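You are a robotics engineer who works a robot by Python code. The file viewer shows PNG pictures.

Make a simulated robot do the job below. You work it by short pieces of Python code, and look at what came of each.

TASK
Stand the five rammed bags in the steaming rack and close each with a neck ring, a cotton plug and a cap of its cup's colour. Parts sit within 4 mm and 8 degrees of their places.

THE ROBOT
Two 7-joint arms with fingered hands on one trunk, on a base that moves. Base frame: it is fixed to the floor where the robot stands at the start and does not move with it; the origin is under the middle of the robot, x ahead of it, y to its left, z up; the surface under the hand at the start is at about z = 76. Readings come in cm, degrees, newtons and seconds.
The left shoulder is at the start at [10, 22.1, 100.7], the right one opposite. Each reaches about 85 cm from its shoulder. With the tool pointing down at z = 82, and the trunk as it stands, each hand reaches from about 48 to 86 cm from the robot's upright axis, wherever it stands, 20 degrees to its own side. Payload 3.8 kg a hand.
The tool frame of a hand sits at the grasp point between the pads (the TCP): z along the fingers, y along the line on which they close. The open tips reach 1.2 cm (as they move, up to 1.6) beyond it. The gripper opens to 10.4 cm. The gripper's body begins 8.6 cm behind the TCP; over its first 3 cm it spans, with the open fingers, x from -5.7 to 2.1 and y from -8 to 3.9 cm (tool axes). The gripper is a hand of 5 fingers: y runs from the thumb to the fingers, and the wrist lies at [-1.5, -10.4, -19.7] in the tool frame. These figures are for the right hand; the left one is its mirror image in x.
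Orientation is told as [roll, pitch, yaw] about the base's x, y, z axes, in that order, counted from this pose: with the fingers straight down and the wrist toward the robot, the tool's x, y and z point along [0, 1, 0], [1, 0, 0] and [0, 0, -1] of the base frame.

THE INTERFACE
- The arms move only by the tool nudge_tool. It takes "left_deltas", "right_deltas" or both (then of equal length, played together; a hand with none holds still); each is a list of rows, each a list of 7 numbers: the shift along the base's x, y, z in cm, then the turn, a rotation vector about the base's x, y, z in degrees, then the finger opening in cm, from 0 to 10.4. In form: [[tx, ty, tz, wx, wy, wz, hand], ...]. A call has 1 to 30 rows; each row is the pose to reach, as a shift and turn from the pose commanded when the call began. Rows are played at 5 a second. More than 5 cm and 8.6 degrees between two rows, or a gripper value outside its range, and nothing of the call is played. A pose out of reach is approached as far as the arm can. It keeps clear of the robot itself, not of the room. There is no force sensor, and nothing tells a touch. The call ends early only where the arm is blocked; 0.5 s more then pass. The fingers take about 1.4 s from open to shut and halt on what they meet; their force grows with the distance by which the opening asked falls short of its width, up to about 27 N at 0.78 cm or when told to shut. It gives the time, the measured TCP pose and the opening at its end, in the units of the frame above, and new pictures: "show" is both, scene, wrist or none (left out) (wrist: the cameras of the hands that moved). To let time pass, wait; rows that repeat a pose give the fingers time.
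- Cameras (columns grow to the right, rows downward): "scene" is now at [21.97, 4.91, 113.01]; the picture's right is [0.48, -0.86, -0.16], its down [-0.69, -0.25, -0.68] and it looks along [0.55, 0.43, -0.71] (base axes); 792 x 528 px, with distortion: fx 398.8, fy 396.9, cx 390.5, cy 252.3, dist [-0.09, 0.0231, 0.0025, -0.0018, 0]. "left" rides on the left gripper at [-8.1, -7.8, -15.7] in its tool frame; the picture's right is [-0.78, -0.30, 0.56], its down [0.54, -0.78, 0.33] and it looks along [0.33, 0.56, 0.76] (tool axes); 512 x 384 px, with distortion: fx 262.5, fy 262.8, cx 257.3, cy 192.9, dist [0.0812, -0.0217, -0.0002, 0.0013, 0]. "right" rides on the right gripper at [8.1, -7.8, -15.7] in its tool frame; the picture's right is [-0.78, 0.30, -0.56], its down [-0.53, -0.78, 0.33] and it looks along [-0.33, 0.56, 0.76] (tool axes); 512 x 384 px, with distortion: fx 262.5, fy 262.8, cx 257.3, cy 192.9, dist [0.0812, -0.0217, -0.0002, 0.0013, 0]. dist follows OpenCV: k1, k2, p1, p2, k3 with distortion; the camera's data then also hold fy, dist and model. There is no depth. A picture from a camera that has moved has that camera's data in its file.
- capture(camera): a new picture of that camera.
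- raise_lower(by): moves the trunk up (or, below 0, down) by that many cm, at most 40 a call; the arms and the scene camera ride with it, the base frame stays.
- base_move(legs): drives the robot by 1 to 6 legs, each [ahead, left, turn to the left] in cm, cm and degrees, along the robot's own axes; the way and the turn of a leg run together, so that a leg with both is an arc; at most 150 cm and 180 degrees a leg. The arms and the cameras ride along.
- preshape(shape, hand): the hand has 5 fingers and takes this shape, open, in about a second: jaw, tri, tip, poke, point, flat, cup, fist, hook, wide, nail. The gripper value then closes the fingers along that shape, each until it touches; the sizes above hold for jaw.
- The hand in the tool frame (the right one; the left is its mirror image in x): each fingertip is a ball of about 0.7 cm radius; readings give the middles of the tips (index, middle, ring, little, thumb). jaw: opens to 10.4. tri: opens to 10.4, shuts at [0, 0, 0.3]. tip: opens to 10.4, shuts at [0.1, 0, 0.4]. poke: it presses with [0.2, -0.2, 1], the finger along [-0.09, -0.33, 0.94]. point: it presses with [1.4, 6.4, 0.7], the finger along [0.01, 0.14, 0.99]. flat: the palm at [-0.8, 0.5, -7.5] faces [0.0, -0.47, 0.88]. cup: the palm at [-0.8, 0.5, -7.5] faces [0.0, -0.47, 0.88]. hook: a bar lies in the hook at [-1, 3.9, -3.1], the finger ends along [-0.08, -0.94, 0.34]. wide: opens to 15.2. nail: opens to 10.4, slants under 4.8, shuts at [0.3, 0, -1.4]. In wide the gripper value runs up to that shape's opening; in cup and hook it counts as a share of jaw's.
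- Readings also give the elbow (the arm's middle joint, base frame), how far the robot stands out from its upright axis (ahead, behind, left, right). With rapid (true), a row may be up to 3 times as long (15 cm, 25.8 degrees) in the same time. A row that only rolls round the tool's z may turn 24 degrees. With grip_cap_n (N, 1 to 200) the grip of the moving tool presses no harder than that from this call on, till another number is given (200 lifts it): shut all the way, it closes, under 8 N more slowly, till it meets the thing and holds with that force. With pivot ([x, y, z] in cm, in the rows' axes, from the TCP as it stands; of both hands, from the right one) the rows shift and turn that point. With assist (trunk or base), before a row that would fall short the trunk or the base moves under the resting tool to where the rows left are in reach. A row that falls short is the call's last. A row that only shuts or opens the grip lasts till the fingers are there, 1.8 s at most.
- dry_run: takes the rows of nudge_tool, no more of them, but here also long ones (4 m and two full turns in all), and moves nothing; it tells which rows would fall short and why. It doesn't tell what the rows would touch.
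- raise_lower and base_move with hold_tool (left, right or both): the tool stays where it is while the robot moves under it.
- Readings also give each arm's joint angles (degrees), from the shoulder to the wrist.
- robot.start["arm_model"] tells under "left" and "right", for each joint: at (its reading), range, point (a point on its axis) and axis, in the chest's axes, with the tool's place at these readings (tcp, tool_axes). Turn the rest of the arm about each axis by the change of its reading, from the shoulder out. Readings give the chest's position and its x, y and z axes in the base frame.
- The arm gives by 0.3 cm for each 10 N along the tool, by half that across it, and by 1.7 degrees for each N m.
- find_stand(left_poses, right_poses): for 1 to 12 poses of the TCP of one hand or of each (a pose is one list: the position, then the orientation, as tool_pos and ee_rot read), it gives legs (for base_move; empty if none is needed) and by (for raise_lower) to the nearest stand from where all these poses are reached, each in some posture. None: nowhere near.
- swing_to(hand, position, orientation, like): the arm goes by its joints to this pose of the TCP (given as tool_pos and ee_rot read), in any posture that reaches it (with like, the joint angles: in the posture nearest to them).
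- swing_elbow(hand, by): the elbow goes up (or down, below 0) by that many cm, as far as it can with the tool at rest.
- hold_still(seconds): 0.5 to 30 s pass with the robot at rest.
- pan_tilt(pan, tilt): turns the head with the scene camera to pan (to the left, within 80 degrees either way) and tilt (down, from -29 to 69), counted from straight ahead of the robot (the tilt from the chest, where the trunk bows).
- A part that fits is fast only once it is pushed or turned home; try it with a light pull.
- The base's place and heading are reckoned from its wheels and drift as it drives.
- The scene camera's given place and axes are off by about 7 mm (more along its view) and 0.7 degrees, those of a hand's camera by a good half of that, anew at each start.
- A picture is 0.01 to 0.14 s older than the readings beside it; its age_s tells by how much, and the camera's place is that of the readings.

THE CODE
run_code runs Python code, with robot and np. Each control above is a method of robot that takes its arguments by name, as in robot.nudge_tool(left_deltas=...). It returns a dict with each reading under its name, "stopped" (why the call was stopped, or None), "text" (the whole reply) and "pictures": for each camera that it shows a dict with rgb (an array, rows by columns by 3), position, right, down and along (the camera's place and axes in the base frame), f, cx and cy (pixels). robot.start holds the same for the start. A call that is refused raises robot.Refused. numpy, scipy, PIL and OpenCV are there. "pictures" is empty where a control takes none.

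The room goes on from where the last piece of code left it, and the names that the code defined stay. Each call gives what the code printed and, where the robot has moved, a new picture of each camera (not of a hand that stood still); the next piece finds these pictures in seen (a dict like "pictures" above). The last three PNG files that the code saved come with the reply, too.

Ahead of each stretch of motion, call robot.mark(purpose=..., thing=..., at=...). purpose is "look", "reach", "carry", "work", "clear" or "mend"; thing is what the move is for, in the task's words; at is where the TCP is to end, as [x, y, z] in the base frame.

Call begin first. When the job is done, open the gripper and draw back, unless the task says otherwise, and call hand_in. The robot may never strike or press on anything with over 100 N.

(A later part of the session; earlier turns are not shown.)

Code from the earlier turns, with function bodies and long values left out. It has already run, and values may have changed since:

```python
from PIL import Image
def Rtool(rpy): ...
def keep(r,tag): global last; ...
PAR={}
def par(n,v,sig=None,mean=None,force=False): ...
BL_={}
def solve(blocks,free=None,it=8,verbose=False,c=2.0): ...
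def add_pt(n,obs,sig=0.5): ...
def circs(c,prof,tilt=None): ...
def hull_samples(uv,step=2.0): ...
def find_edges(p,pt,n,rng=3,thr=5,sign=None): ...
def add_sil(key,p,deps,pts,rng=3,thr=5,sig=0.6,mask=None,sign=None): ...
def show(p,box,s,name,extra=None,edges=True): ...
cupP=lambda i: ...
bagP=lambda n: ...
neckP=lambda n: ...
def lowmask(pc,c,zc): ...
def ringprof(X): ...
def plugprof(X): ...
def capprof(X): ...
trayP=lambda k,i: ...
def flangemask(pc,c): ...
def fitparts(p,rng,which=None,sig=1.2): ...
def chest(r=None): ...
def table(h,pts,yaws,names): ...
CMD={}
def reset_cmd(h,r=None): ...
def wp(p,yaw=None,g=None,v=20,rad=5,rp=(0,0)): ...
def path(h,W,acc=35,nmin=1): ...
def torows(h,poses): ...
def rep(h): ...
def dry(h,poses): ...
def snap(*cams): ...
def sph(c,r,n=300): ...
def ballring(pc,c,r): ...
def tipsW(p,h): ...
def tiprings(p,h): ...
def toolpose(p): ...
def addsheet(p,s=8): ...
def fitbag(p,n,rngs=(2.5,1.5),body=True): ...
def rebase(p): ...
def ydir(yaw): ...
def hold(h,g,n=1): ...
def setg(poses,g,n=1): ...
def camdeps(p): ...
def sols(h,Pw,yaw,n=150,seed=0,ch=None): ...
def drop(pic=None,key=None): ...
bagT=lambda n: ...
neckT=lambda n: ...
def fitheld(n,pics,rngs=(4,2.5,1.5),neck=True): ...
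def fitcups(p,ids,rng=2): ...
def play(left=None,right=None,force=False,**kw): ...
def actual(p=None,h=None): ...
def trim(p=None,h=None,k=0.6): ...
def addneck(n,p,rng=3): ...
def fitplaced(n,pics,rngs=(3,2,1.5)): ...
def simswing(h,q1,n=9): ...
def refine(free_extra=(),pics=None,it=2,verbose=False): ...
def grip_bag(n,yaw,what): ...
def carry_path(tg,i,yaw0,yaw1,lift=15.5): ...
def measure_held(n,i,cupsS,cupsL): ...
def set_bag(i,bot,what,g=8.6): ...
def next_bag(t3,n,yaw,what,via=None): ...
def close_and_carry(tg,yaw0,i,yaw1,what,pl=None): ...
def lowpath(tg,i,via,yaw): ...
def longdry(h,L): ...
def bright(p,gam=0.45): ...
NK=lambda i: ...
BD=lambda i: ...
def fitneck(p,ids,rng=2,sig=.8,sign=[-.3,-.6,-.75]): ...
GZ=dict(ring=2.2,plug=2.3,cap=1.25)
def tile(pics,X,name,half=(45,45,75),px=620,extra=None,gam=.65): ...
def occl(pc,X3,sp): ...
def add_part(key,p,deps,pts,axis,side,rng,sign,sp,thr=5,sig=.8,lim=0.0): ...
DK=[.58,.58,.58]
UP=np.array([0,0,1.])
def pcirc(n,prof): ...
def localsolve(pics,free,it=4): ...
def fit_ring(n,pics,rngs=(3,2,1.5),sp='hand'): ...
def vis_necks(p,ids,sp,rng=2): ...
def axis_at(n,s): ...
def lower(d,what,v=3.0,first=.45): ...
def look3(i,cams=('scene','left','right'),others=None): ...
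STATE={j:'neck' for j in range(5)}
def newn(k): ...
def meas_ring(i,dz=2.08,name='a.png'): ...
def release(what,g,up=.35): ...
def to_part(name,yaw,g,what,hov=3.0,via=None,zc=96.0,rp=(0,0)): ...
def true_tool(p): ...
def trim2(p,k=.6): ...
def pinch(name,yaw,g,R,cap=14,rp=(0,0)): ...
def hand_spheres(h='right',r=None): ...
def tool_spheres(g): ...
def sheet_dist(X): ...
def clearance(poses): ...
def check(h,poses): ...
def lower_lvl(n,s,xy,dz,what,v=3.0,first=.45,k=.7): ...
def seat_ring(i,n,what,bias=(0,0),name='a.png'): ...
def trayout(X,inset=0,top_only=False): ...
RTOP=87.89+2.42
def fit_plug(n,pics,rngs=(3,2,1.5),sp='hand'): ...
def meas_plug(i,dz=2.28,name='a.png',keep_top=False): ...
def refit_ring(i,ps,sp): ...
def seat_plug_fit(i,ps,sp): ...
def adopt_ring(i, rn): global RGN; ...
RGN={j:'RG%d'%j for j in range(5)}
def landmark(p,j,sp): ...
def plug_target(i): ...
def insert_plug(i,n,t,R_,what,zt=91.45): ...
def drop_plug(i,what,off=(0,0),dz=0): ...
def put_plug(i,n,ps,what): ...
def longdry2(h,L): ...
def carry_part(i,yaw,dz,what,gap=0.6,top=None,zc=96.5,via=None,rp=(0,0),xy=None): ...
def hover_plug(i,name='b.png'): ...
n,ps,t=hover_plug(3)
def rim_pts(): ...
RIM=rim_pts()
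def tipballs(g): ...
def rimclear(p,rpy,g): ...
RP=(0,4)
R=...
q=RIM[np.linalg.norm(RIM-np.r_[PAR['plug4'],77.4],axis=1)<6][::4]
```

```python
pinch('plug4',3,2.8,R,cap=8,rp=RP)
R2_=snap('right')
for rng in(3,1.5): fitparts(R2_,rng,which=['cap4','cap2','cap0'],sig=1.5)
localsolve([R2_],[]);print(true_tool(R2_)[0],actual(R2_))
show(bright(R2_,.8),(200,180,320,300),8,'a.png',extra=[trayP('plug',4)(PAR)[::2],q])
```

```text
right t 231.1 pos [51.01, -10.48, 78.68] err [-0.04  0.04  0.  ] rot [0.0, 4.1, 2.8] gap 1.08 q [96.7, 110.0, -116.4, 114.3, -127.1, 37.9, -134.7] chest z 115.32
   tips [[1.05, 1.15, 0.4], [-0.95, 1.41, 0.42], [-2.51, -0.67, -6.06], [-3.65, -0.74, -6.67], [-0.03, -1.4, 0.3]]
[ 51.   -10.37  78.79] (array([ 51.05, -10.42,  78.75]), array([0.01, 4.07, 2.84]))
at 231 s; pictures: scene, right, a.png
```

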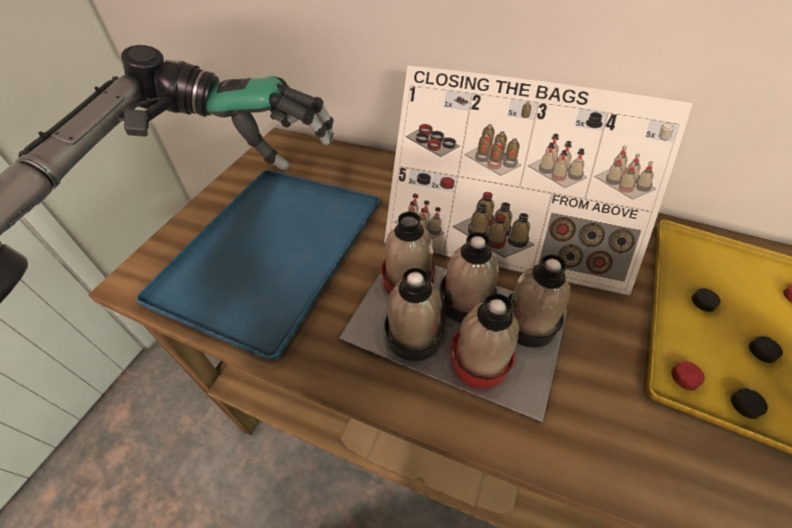

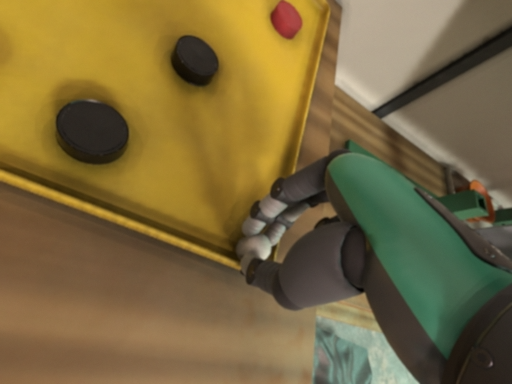

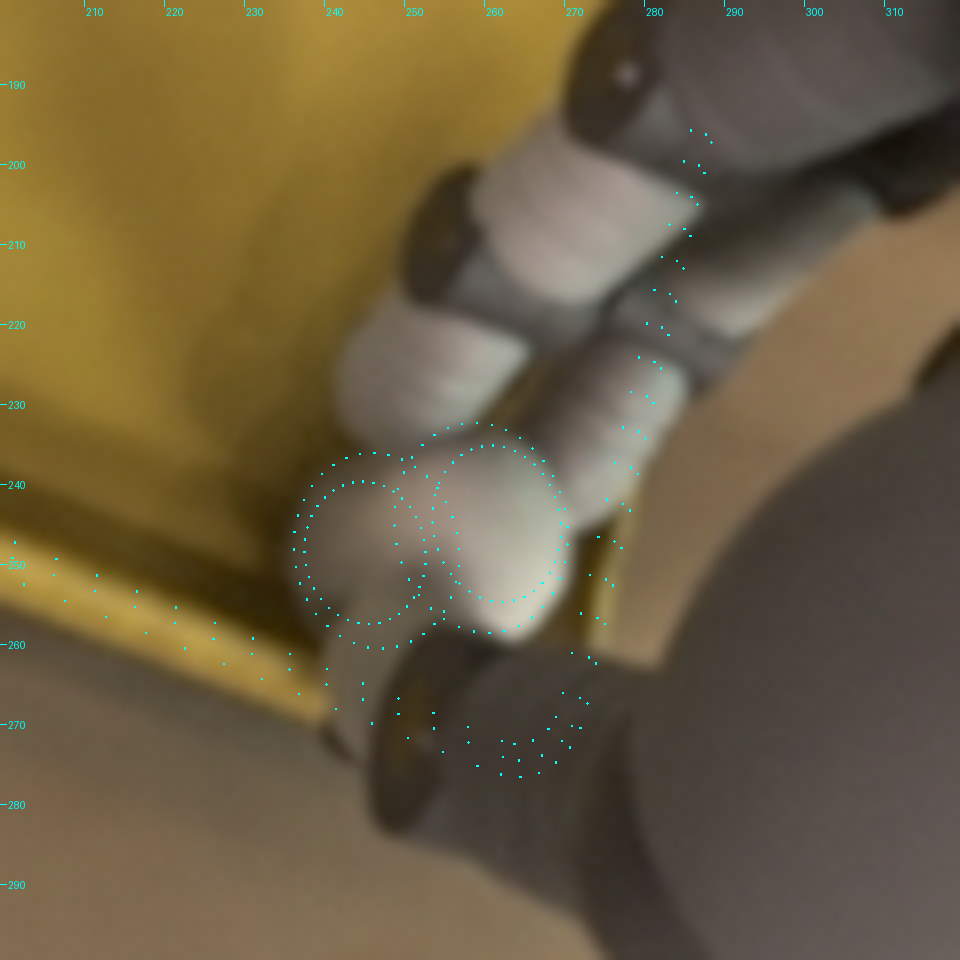

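```python
e=carry_part(0,28,2.42,'the fifth cotton plug, into the far left bag',gap=.5,top=RTOP,zc=97,rp=RP,via=[wp([54,4,91],6,v=20,rad=7,rp=RP),wp([50,26,97],16,v=22,rad=7,rp=RP)])
n,ps,t=hover_plug(0)
```

```text
right t 236.7 pos [43.48, 51.96, 93.37] err [ 0.33 -0.03  0.14] rot [0.1, 4.1, 27.8] gap 1.0 q [99.9, 10.6, -93.8, 84.4, -119.6, 76.7, -104.6] chest z 115.33
   tips [[0.84, 1.04, 0.51], [-0.87, 1.21, 0.41], [-2.51, -0.39, -6.57], [-3.65, -0.62, -6.96], [0.13, -1.4, 0.35]]
p_32 [43.35 51.88 90.88 -0.18  0.98] off [ 0.09 -0.16] in tool [-0.15  0.11  2.41] tcp err [0.19 0.04 0.07] sd [0.04 0.03 0.04 1.31 1.68]
at 237 s; pictures: scene, right, b.png
```

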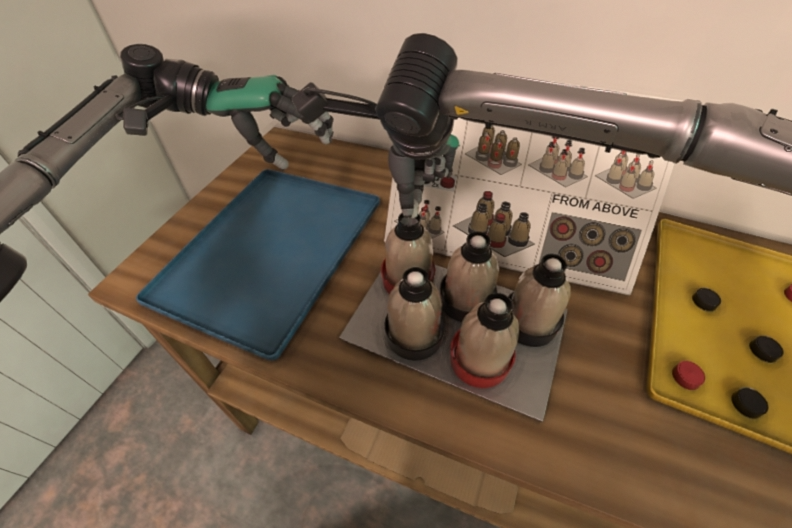

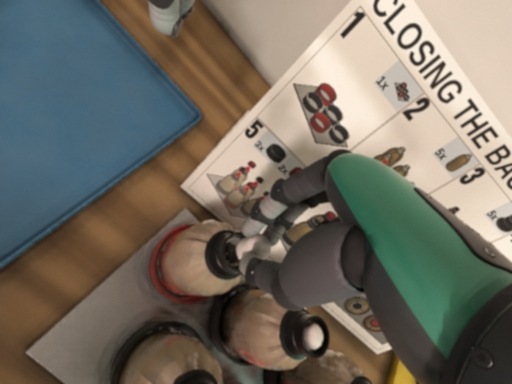

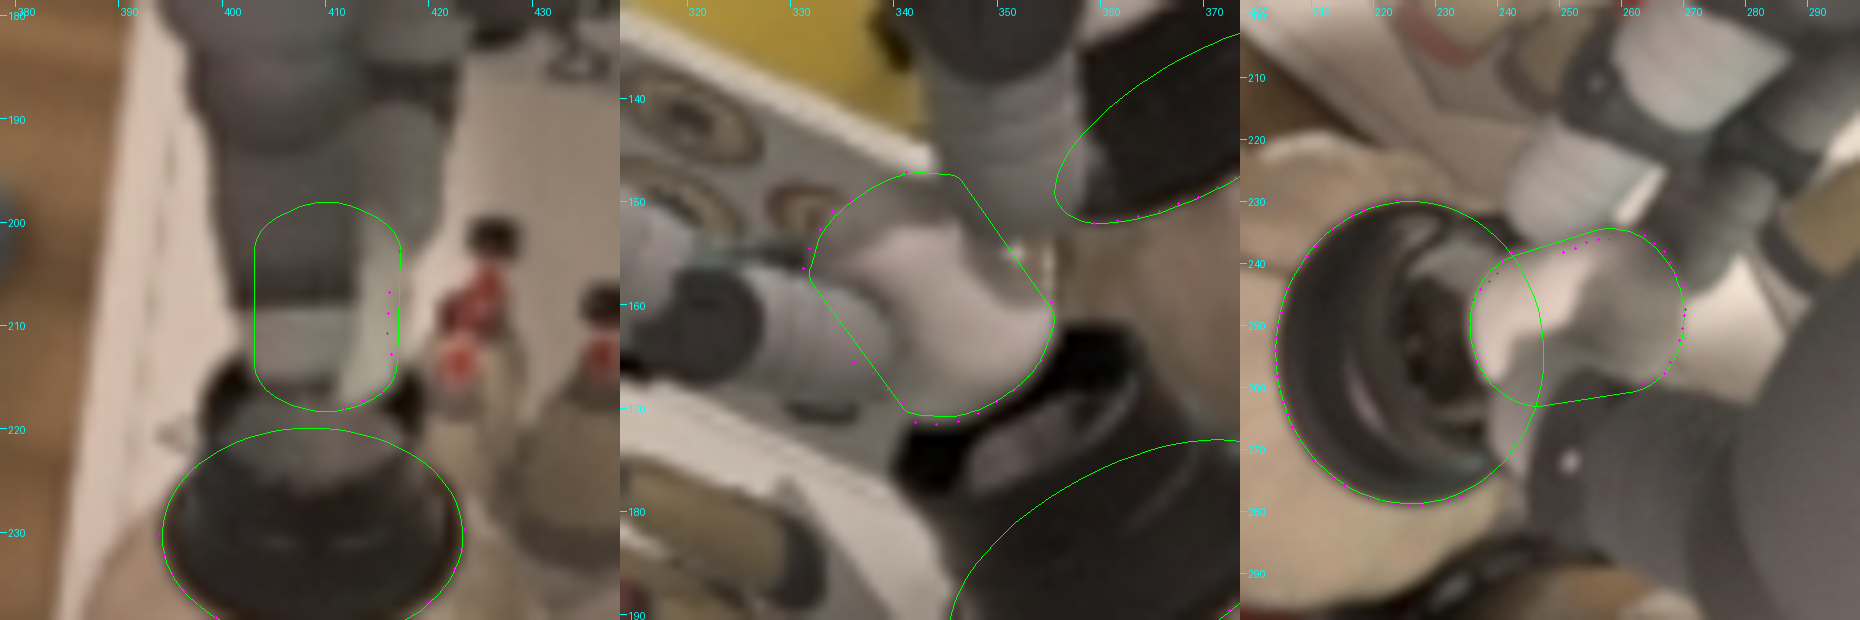

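```python
z=put_plug(0,n,ps,'the fifth cotton plug, pushed into the neck')
assert abs(z-87.96)<0.2
Image.open('a.png').save('c.png')
GZ['cap']=1.38
R,tc,Rt=to_part('cap2',15,5.2,'the first black cap',zc=96.3,via=[wp([52,26,96],20,5.2,v=22,rad=8)])
```

```text
right t 237.9 pos [43.33, 52.38, 91.7] err [0.27 0.23 0.19] rot [0.3, 4.0, 27.9] gap 1.01 q [98.6, 9.9, -94.9, 83.7, -121.0, 75.4, -103.7] chest z 115.34
   tips [[0.84, 1.04, 0.51], [-0.87, 1.21, 0.41], [-2.51, -0.39, -6.57], [-3.65, -0.62, -6.96], [0.18, -1.51, 0.32]]
foot [43.28 52.15 89.3 ] off [0.02 0.12] tcp err [0.21 0.16 0.21]
ring [43.27 52.01 87.93 -0.37 -0.01] plug [43.27 51.98 88.01  0.16 -0.13] neck [43.26 52.05] cup [43.18 52.07]
right t 244.4 pos [62.37, 1.27, 80.6] err [-0.03  0.05 -0.09] rot [-0.3, 0.1, 14.8] gap 5.01 q [84.6, 83.8, -99.2, 98.3, -120.9, 36.8, -138.0] chest z 115.33
   tips [[0.78, 3.35, 0.51], [-0.84, 3.27, 0.41], [-2.42, -0.69, -5.51], [-3.55, -0.88, -6.2], [-0.01, -3.36, 0.33]]
cap2 [62.5   1.25] -> [62.5   1.25] vis 4 cam tcp err [-0.09  0.13 -0.08] [-0.33  0.18 14.94]
at 244 s; pictures: scene, right, b.png, c.png, a.png
```

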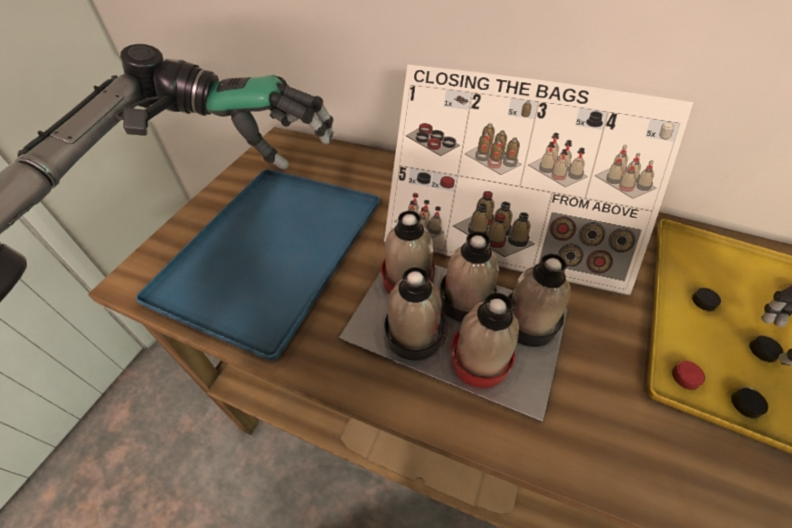

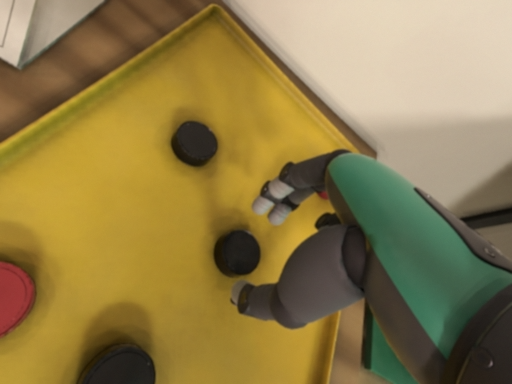

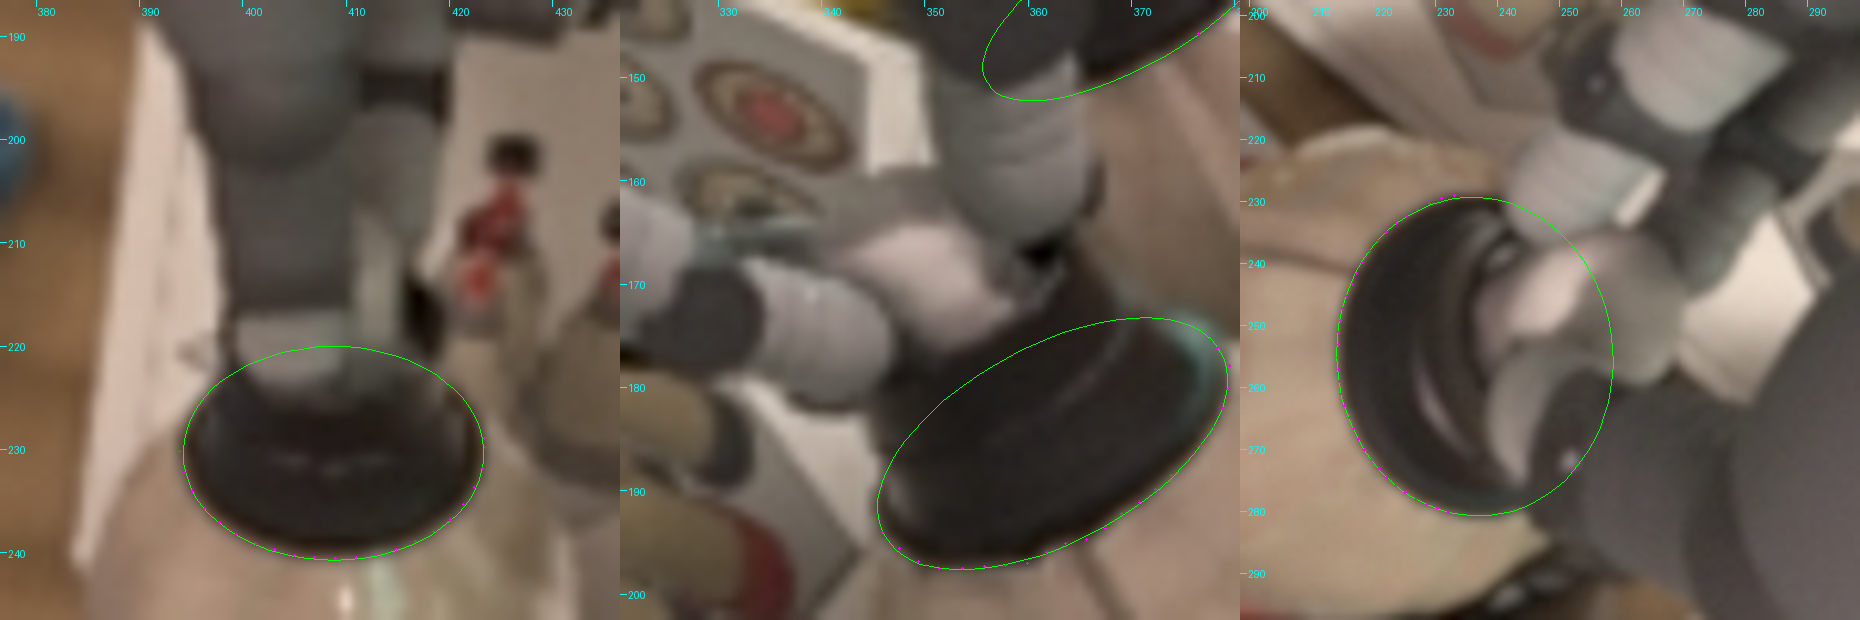

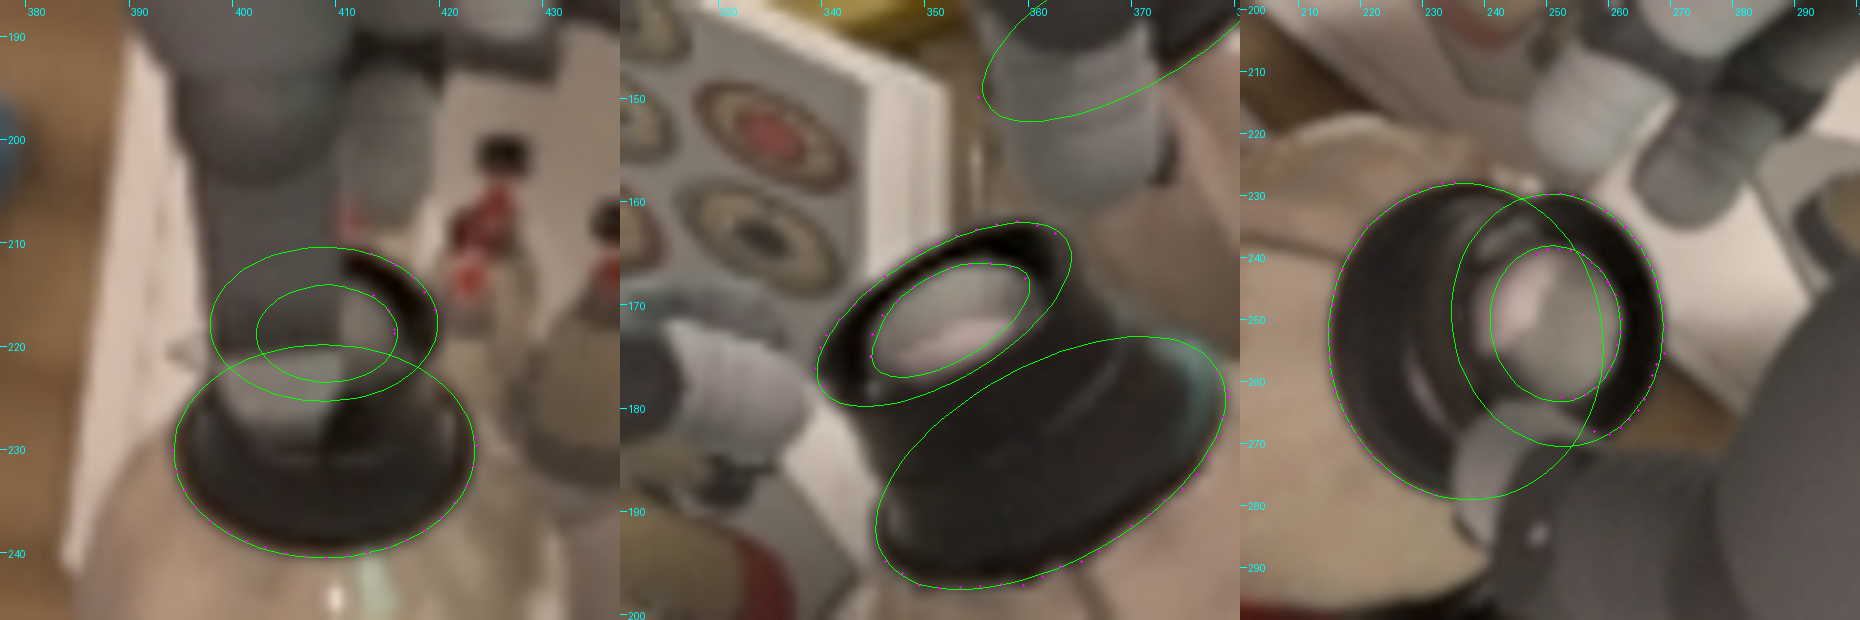

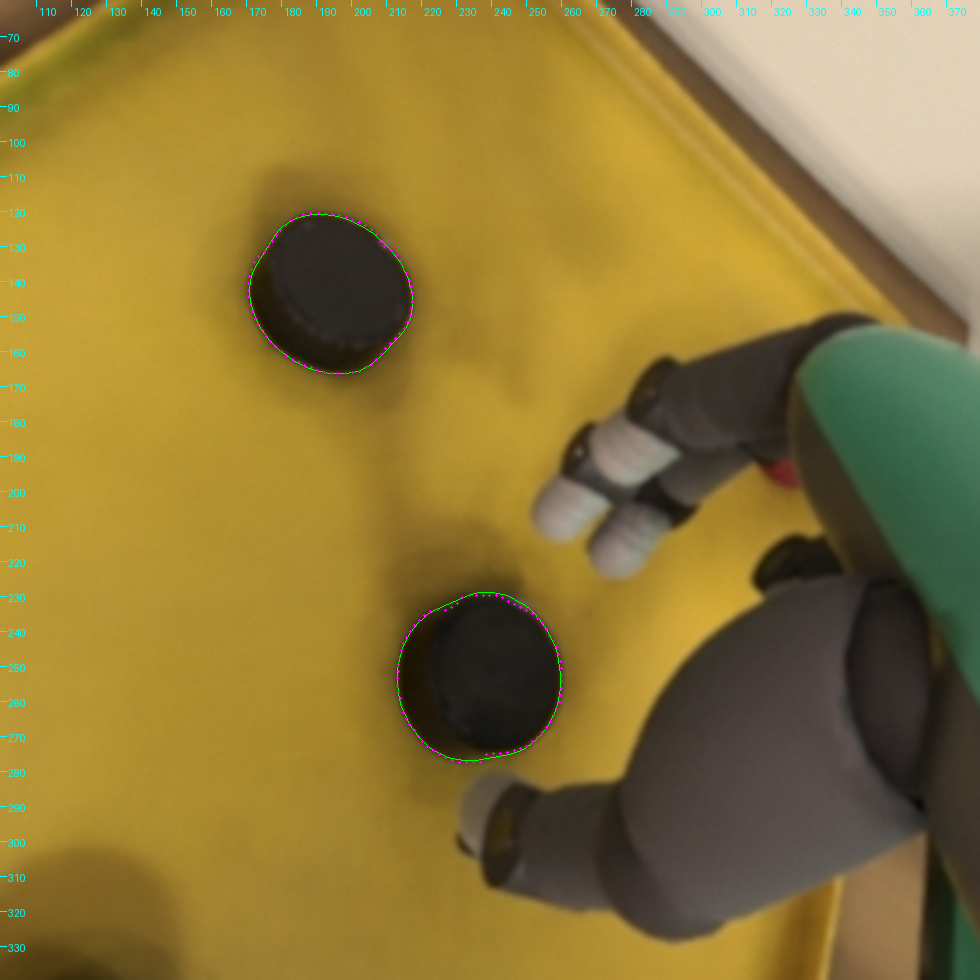

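```python
S,L=snap('scene','left')
for p in(S,L):
    addsheet(p);[landmark(p,j,None) for j in range(5)]
keys=set(RGN.values())
solve([b for k,b in BL_.items() if k[0][:-1] in keys or k[1] in(S['name'],L['name'])],free=list(keys)+['e_'+S['name'],'e_'+L['name']])
for j in range(5): print(j,PAR[RGN[j]],'ring-cup',PAR[RGN[j]][:2]-PAR['cup%d'%j])
pinch('cap2',15,4.9,R,cap=12);assert last['right_finger_gap']>2.8
R2_=snap('right')
for rng in(3,1.5): fitparts(R2_,rng,which=['cap1','cap3','cap4'],sig=1.5)
localsolve([R2_],[]);print(true_tool(R2_)[0],actual(R2_))
show(bright(R2_,.7),(200,180,320,300),8,'a.png',extra=[trayP('cap',2)(PAR)[::2]])
e=carry_part(2,30,1.4,'the first black cap, onto the far right bag',gap=.6,top=RTOP,zc=96.5,xy=PAR[RGN[2]][:2])
CAPP=[(0,1.86),(1.31,1.86)]
def fit_cap(n,pics,red=False,rngs=(3,2,1.5),sp='hand'):
    sp=hand_spheres() if isinstance(sp,str) else sp;sg=[-.6,.6,.5] if red else DK
    for rng in rngs:
        for p in pics: add_part(n+'c',p,[n],pcirc(n,CAPP),UP,0,rng*(1.4 if p['cam']=='right' else .9),sg,sp,thr=4)
        sd=localsolve(pics,[n])
    return sd[n]
def meas_cap(i,red=False,dz=1.4,name='b.png',guess=None):
    old=STATE[i];STATE[i]='cap';ps=look3(-1);STATE[i]=old;localsolve(ps,[]);t,R_=true_tool(ps[2]);n=newn('c');par(n,[*(t+R_@[0,.12,dz]),0,0] if guess is None else guess,[.25,.25,.25,2.5,2.5],force=True)
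    sd=fit_cap(n,ps,red);print(n,PAR[n],'off ring',PAR[n][:2]-PAR[RGN[i]][:2],'in tool',R_.T@(PAR[n][:3]-t),'tcp err',t-CMD['right']['p'],'sd',sd)
    tile(ps,PAR[n][:3],name,half=(32,32,55),gam=.6);return n,ps,t
n,ps,t=meas_cap(2)
```

```text
0 [43.28 52.01 87.92 -0.45 -0.15] ring-cup [ 0.09 -0.06]
1 [45.03 42.17 87.91 -0.38 -0.59] ring-cup [ 0.04 -0.08]
2 [46.87 32.47 87.92 -0.23 -0.49] ring-cup [-0.08  0.04]
3 [35.09 45.42 87.89 -0.07 -0.2 ] ring-cup [-0.11 -0.04]
4 [37.29 35.47 87.9   0.15 -1.54] ring-cup [ 0.1  -0.21]
right t 247.1 pos [62.7, 1.11, 77.75] err [ 0.3  -0.11  0.06] rot [0.0, -0.3, 14.8] gap 2.89 q [81.5, 81.7, -100.3, 95.5, -124.2, 32.4, -134.6] chest z 115.33
   tips [[1.01, 2.17, 0.42], [-0.88, 2.08, 0.27], [-2.45, -0.78, -6.1], [-3.54, -0.78, -6.67], [-0.01, -2.57, 0.19]]
[62.48  1.19 77.74] (array([62.6 ,  1.14, 77.73]), array([-0.07, -0.33, 14.88]))
right t 251.3 pos [47.02, 32.47, 92.29] err [ 0.26  0.06 -0.02] rot [-0.2, 0.0, 29.6] gap 2.86 q [94.6, 51.4, -90.6, 120.5, -128.1, 73.5, -110.0] chest z 115.06
   tips [[0.95, 2.08, 0.41], [-0.81, 2.05, 0.49], [-2.53, -0.58, -6.49], [-3.69, -0.46, -7.1], [0.07, -2.37, 0.26]]
c_35 [47.04 32.45 90.73 -1.71 -4.13] off ring [ 0.17 -0.02] in tool [-0.07  0.02  1.54] tcp err [ 0.21  0.09 -0.04] sd [0.03 0.02 0.04 1.12 1.34]
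at 251 s; pictures: scene, right, a.png, b.png
```

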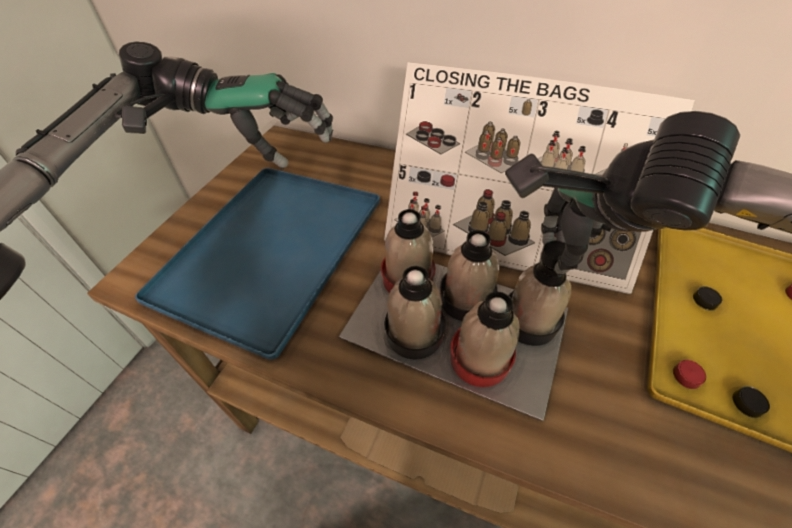

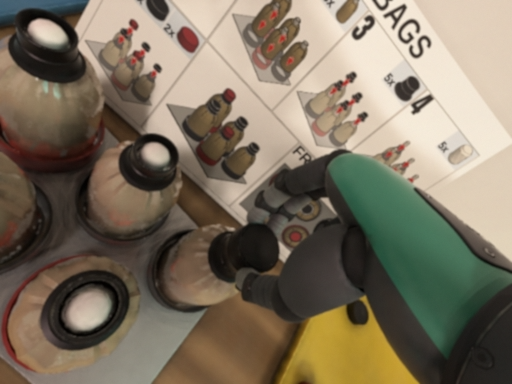

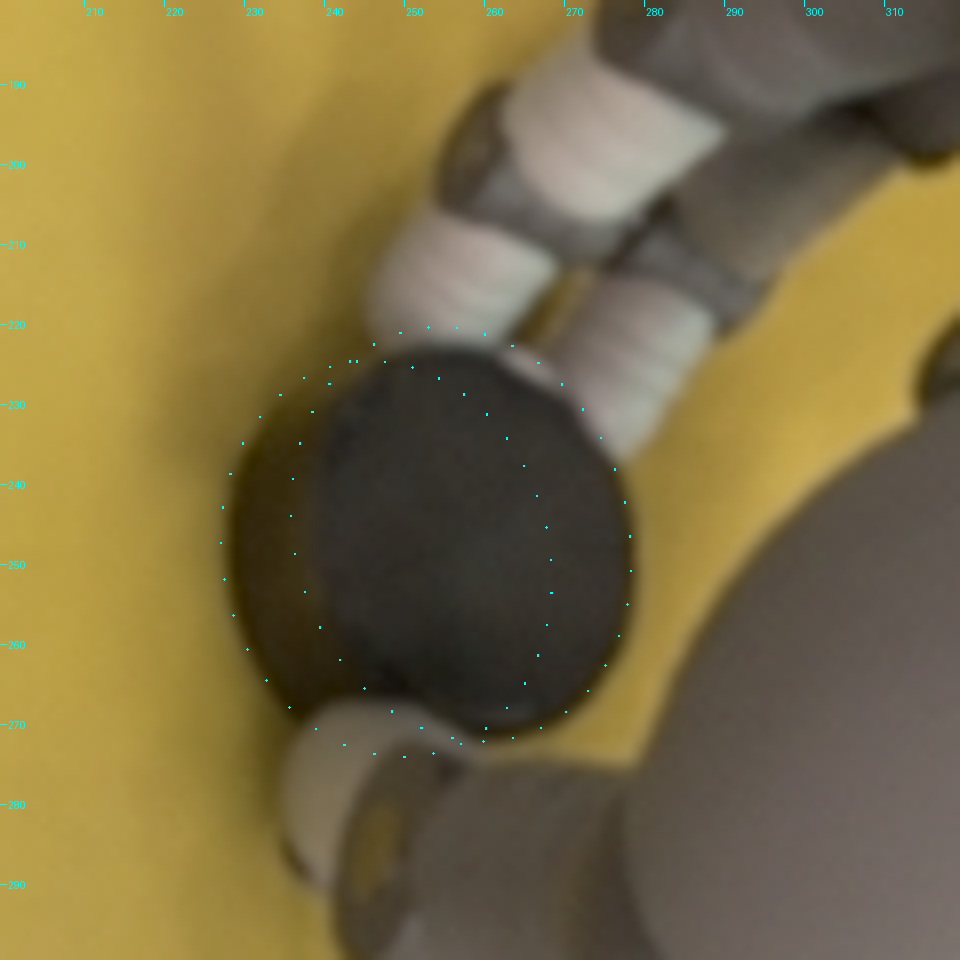

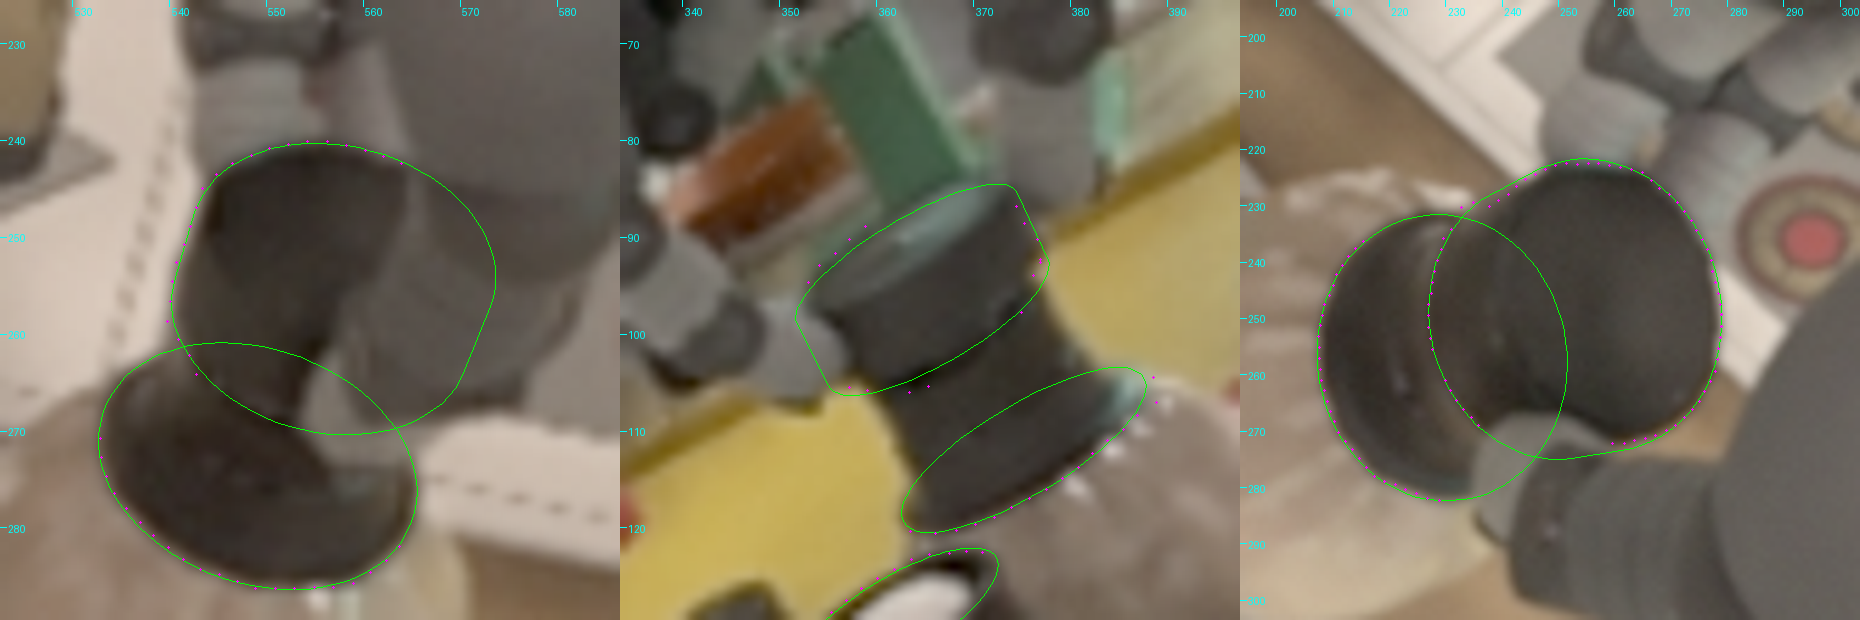

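```python
def cap_in_hand(Rp,red=False):
    # at the pinch the cap still lies flat on the tray: its pose in the tool frame
    n=newn('c');t,R_=true_tool(Rp);par(n,[*(t+R_@[0,.1,0])[:2],PAR['trayZ'][0],0,0],[.3,.3,.04,.3,.3],force=True)
    sp=hand_spheres(r=Rp['rd'])
    for rng in(4,2.5,1.5):
        add_part(n+'c',Rp,[n],pcirc(n,CAPP),UP,0,rng,[.5,.85,0] if not red else [0,1,0],sp,thr=4);solve([BL_[(n+'c',Rp['name'])]],free=[n])
    drop(Rp,n+'c');return R_.T@(PAR[n][:3]-t),R_.T@UP
rel,ax=cap_in_hand(R2_);print(rel,ax)
def meas_cap(i,rel,ax,red=False,name='b.png',ps=None,ts=1.0,zs=.08):
    if ps is None:
        old=STATE[i];STATE[i]='cap';ps=look3(-1);STATE[i]=old;localsolve(ps,[])
    t,R_=true_tool(ps[2]);n=newn('c');a=R_@ax;g=np.r_[t+R_@rel,-np.degrees(a[1]),np.degrees(a[0])];par(n,g,[.1,.1,zs,ts,ts],force=True)
    sd=fit_cap(n,ps,red);print(n,'from the pinch',g,'seen',PAR[n],'off ring',PAR[n][:2]-PAR[RGN[i]][:2],'tcp err',t-CMD['right']['p'])
    tile(ps,PAR[n][:3],name,half=(32,32,55),gam=.6);return n,ps,t
for p in ps: drop(p,n+'c')
localsolve(ps,[]);n,ps,t=meas_cap(2,rel,ax,ps=ps)
```

```text
[-0.01 -0.06  1.45] [-0.    0.01 -1.  ]
c_37 from the pinch [46.94 32.46 90.82 -0.03  0.28] seen [46.95 32.47 90.82 -0.32 -0.98] off ring [0.08 0.01] tcp err [ 0.21  0.09 -0.04]
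at 251 s; pictures: b.png
```

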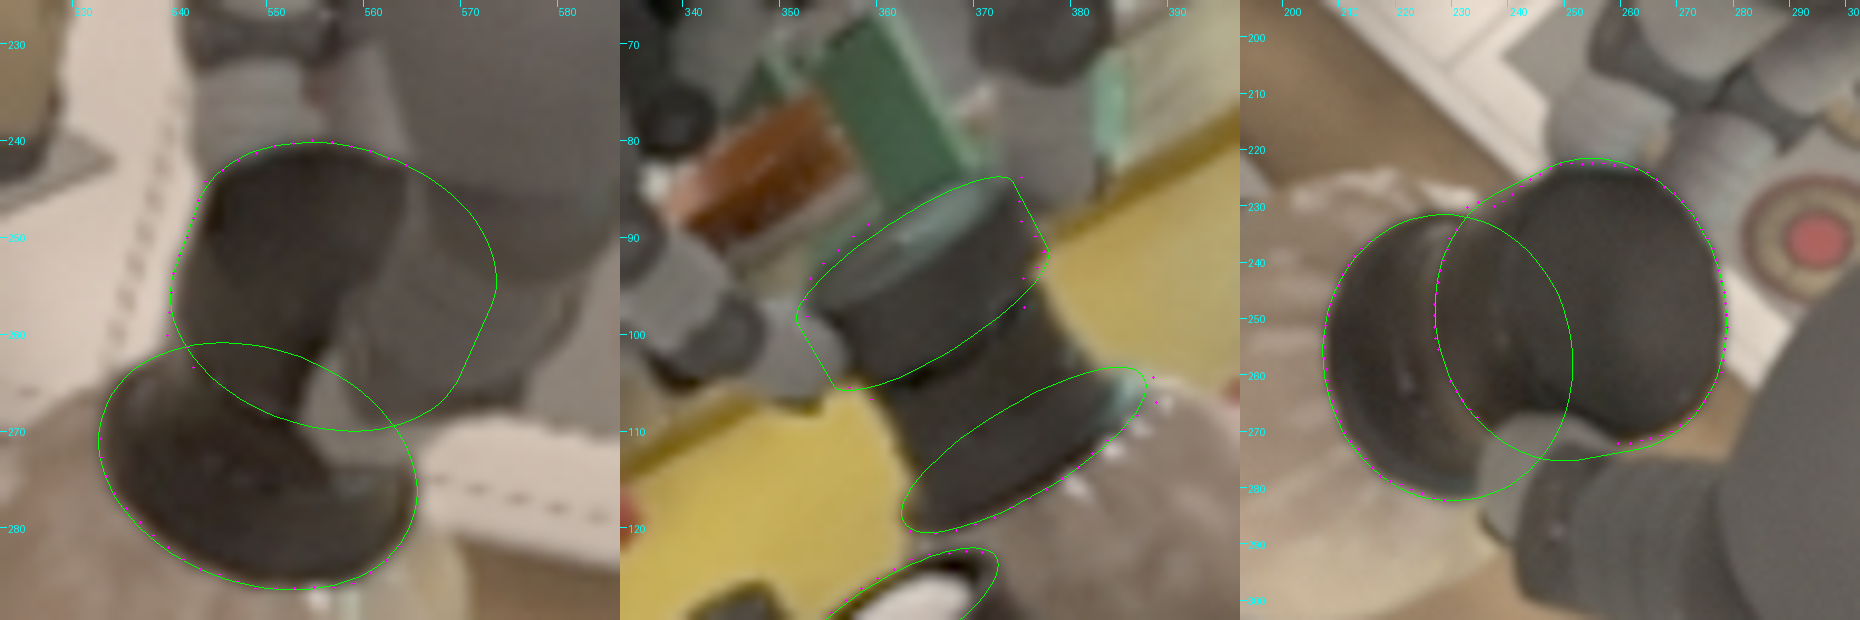

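```python
import inspect
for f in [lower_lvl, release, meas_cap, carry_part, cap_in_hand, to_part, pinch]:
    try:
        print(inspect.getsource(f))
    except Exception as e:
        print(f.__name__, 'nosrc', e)
print(PAR[n], PAR[RGN[2]], CMD['right']['p'], CMD['right']['g'], rel, ax)
print(CAPP)
tile(ps, np.array([46.9,32.45,90.6]), 'b.png', half=4)
```

```text
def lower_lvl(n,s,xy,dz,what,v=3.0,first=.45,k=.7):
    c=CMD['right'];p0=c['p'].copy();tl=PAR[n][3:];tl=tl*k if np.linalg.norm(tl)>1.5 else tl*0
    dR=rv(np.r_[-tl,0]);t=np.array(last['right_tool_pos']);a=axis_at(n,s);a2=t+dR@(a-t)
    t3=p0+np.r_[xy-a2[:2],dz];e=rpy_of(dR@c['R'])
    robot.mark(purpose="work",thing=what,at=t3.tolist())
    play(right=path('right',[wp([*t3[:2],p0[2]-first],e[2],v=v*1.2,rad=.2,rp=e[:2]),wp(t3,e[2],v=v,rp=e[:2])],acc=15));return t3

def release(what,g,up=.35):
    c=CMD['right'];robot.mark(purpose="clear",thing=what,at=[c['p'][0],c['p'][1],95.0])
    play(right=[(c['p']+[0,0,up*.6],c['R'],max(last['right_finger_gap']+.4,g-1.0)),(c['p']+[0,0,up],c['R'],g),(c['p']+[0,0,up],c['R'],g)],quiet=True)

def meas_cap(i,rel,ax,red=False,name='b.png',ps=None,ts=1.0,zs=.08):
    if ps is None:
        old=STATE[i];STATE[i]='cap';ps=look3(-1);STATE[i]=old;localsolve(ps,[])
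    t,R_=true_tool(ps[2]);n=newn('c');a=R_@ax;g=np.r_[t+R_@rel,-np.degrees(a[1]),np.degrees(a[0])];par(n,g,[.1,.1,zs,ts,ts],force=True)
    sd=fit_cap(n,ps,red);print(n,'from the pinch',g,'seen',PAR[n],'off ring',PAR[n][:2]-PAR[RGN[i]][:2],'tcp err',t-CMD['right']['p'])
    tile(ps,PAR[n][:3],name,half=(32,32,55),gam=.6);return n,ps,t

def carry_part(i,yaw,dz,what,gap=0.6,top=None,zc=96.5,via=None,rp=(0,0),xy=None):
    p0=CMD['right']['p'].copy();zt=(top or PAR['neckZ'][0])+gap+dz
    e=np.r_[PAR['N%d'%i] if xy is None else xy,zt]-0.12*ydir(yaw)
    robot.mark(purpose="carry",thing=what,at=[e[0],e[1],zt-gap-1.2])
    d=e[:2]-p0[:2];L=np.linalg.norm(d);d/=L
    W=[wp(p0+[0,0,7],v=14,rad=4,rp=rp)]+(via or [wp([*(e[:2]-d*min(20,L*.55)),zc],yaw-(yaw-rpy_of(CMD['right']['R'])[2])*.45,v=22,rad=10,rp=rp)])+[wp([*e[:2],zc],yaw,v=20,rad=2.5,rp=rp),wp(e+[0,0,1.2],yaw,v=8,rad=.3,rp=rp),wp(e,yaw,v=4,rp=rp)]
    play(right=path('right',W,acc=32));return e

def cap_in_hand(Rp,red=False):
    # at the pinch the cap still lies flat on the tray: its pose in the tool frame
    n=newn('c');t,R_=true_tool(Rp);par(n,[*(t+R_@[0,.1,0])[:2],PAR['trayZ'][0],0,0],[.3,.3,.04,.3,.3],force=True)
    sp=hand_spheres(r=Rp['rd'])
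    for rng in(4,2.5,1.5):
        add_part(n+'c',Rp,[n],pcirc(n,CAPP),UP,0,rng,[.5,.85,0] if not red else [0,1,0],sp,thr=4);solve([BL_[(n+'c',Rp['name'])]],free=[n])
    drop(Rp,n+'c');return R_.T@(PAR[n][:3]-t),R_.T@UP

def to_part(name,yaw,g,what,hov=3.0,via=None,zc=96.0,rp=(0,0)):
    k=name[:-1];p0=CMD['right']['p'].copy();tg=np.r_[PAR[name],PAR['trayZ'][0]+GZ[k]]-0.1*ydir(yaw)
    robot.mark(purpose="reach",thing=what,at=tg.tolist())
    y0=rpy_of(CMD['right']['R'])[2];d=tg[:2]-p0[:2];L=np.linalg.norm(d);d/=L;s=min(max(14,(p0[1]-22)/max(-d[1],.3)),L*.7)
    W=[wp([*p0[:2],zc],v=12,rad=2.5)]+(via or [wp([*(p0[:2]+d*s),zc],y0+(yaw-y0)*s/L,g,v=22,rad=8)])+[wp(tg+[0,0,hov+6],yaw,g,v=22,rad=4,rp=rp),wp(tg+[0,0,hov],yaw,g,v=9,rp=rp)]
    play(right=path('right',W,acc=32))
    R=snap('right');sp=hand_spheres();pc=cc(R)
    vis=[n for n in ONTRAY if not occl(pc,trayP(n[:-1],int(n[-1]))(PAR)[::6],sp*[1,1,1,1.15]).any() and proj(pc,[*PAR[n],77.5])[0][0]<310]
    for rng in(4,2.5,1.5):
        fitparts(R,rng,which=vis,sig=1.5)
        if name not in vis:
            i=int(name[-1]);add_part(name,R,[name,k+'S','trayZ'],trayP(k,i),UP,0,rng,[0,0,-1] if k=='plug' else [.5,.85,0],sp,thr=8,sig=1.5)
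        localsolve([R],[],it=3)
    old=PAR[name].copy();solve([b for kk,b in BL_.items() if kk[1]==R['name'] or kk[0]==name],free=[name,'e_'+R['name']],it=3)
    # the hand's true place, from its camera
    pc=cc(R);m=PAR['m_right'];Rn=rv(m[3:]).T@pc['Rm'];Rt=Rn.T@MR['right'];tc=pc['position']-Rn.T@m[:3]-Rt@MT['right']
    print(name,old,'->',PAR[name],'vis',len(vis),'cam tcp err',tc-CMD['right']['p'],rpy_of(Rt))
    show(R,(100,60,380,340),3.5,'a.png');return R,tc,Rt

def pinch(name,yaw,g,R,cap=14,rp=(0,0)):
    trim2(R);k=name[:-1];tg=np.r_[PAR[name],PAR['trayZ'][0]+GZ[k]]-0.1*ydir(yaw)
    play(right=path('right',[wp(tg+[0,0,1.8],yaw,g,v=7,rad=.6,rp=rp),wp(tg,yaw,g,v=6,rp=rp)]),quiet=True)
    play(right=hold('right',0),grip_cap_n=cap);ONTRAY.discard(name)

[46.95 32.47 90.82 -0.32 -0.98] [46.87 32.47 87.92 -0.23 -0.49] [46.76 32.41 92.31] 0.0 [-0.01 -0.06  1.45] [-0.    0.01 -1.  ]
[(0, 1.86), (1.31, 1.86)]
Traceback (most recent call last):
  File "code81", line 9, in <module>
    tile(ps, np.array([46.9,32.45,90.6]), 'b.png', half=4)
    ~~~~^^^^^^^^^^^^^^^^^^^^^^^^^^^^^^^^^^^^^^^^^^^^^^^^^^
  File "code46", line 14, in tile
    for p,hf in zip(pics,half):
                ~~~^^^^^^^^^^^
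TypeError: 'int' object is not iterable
at 251 s; pictures: none, as the robot has not moved
```

```python
tile(ps, np.array([46.9,32.45,90.6]), 'b.png', half=(32,32,55), gam=.6)
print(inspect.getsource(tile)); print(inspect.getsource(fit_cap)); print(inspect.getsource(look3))
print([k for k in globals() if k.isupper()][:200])
import os; print(os.listdir('.'))
```

```text
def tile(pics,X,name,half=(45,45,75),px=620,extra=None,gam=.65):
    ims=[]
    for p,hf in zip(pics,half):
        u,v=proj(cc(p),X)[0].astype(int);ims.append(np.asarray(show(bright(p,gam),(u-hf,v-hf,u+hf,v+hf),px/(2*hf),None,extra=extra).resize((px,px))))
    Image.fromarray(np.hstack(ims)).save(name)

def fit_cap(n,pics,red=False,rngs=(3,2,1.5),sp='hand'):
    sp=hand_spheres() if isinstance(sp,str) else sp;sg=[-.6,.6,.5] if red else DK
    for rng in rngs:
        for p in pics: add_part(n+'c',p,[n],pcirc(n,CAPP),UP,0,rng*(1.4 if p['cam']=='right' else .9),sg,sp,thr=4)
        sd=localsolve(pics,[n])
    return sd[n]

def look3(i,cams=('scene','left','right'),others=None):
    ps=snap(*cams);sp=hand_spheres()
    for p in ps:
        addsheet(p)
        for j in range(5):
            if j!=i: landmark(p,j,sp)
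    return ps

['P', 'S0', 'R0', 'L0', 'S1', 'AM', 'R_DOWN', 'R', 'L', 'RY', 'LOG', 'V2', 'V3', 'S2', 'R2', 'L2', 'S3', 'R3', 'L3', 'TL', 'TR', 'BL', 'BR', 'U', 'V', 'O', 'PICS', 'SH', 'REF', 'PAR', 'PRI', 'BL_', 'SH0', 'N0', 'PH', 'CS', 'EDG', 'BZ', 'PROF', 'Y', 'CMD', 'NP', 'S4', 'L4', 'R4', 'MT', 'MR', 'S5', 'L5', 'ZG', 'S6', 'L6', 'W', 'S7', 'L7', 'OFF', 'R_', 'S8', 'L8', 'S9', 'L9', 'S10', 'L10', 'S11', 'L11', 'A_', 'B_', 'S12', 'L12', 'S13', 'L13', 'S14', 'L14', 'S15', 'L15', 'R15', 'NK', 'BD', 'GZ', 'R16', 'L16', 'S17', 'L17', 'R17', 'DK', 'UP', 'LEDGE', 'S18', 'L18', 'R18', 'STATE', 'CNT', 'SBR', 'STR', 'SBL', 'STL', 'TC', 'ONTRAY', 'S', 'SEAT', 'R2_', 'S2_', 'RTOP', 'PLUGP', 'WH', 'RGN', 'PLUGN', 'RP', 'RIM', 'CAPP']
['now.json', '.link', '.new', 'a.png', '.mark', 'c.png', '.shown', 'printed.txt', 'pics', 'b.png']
at 251 s; pictures: b.png
```

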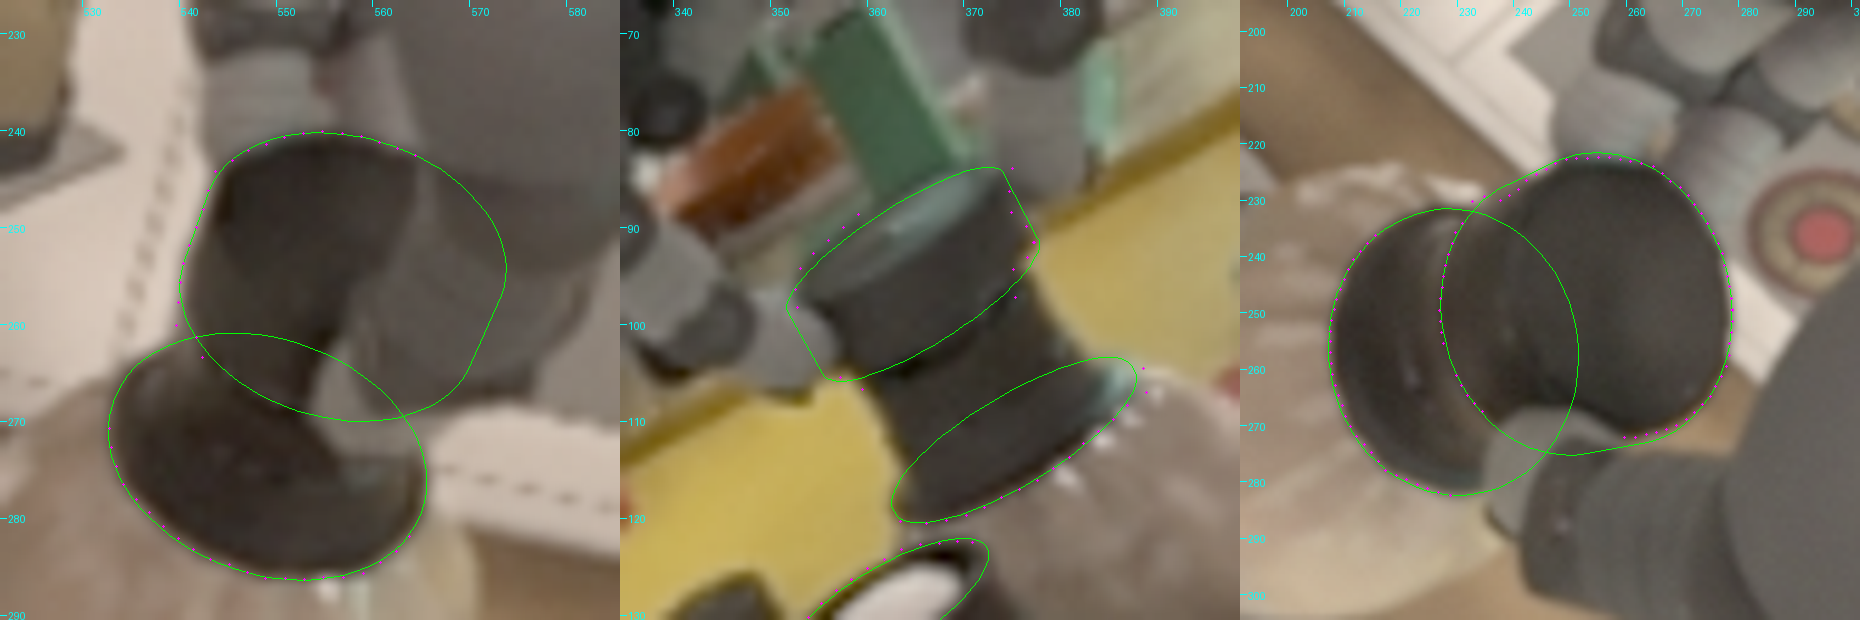

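```python
lower_lvl(n,0,PAR[RGN[2]][:2],-1.95,'black cap')
print(last['right_tool_pos'],last['right_finger_gap'],CMD['right']['p'])
n,ps,t=meas_cap(2,rel,ax,zs=.3,ts=2.0)
```

```text
right t 252.6 pos [46.9, 32.39, 90.63] err [ 0.21 -0.01  0.27] rot [-0.1, -0.3, 29.6] gap 2.86 q [92.8, 51.3, -91.7, 120.3, -130.9, 72.0, -108.9] chest z 115.24
   tips [[0.95, 2.08, 0.41], [-0.81, 2.05, 0.49], [-2.53, -0.58, -6.49], [-3.69, -0.46, -7.1], [0.07, -2.37, 0.26]]
[46.9, 32.39, 90.63] 2.86 [46.69 32.4  90.36]
c_38 from the pinch [46.82 32.43 89.19  0.06  0.17] seen [46.85 32.39 89.23 -1.6   0.4 ] off ring [-0.02 -0.07] tcp err [0.17 0.07 0.28]
at 253 s; pictures: scene, right, b.png
```

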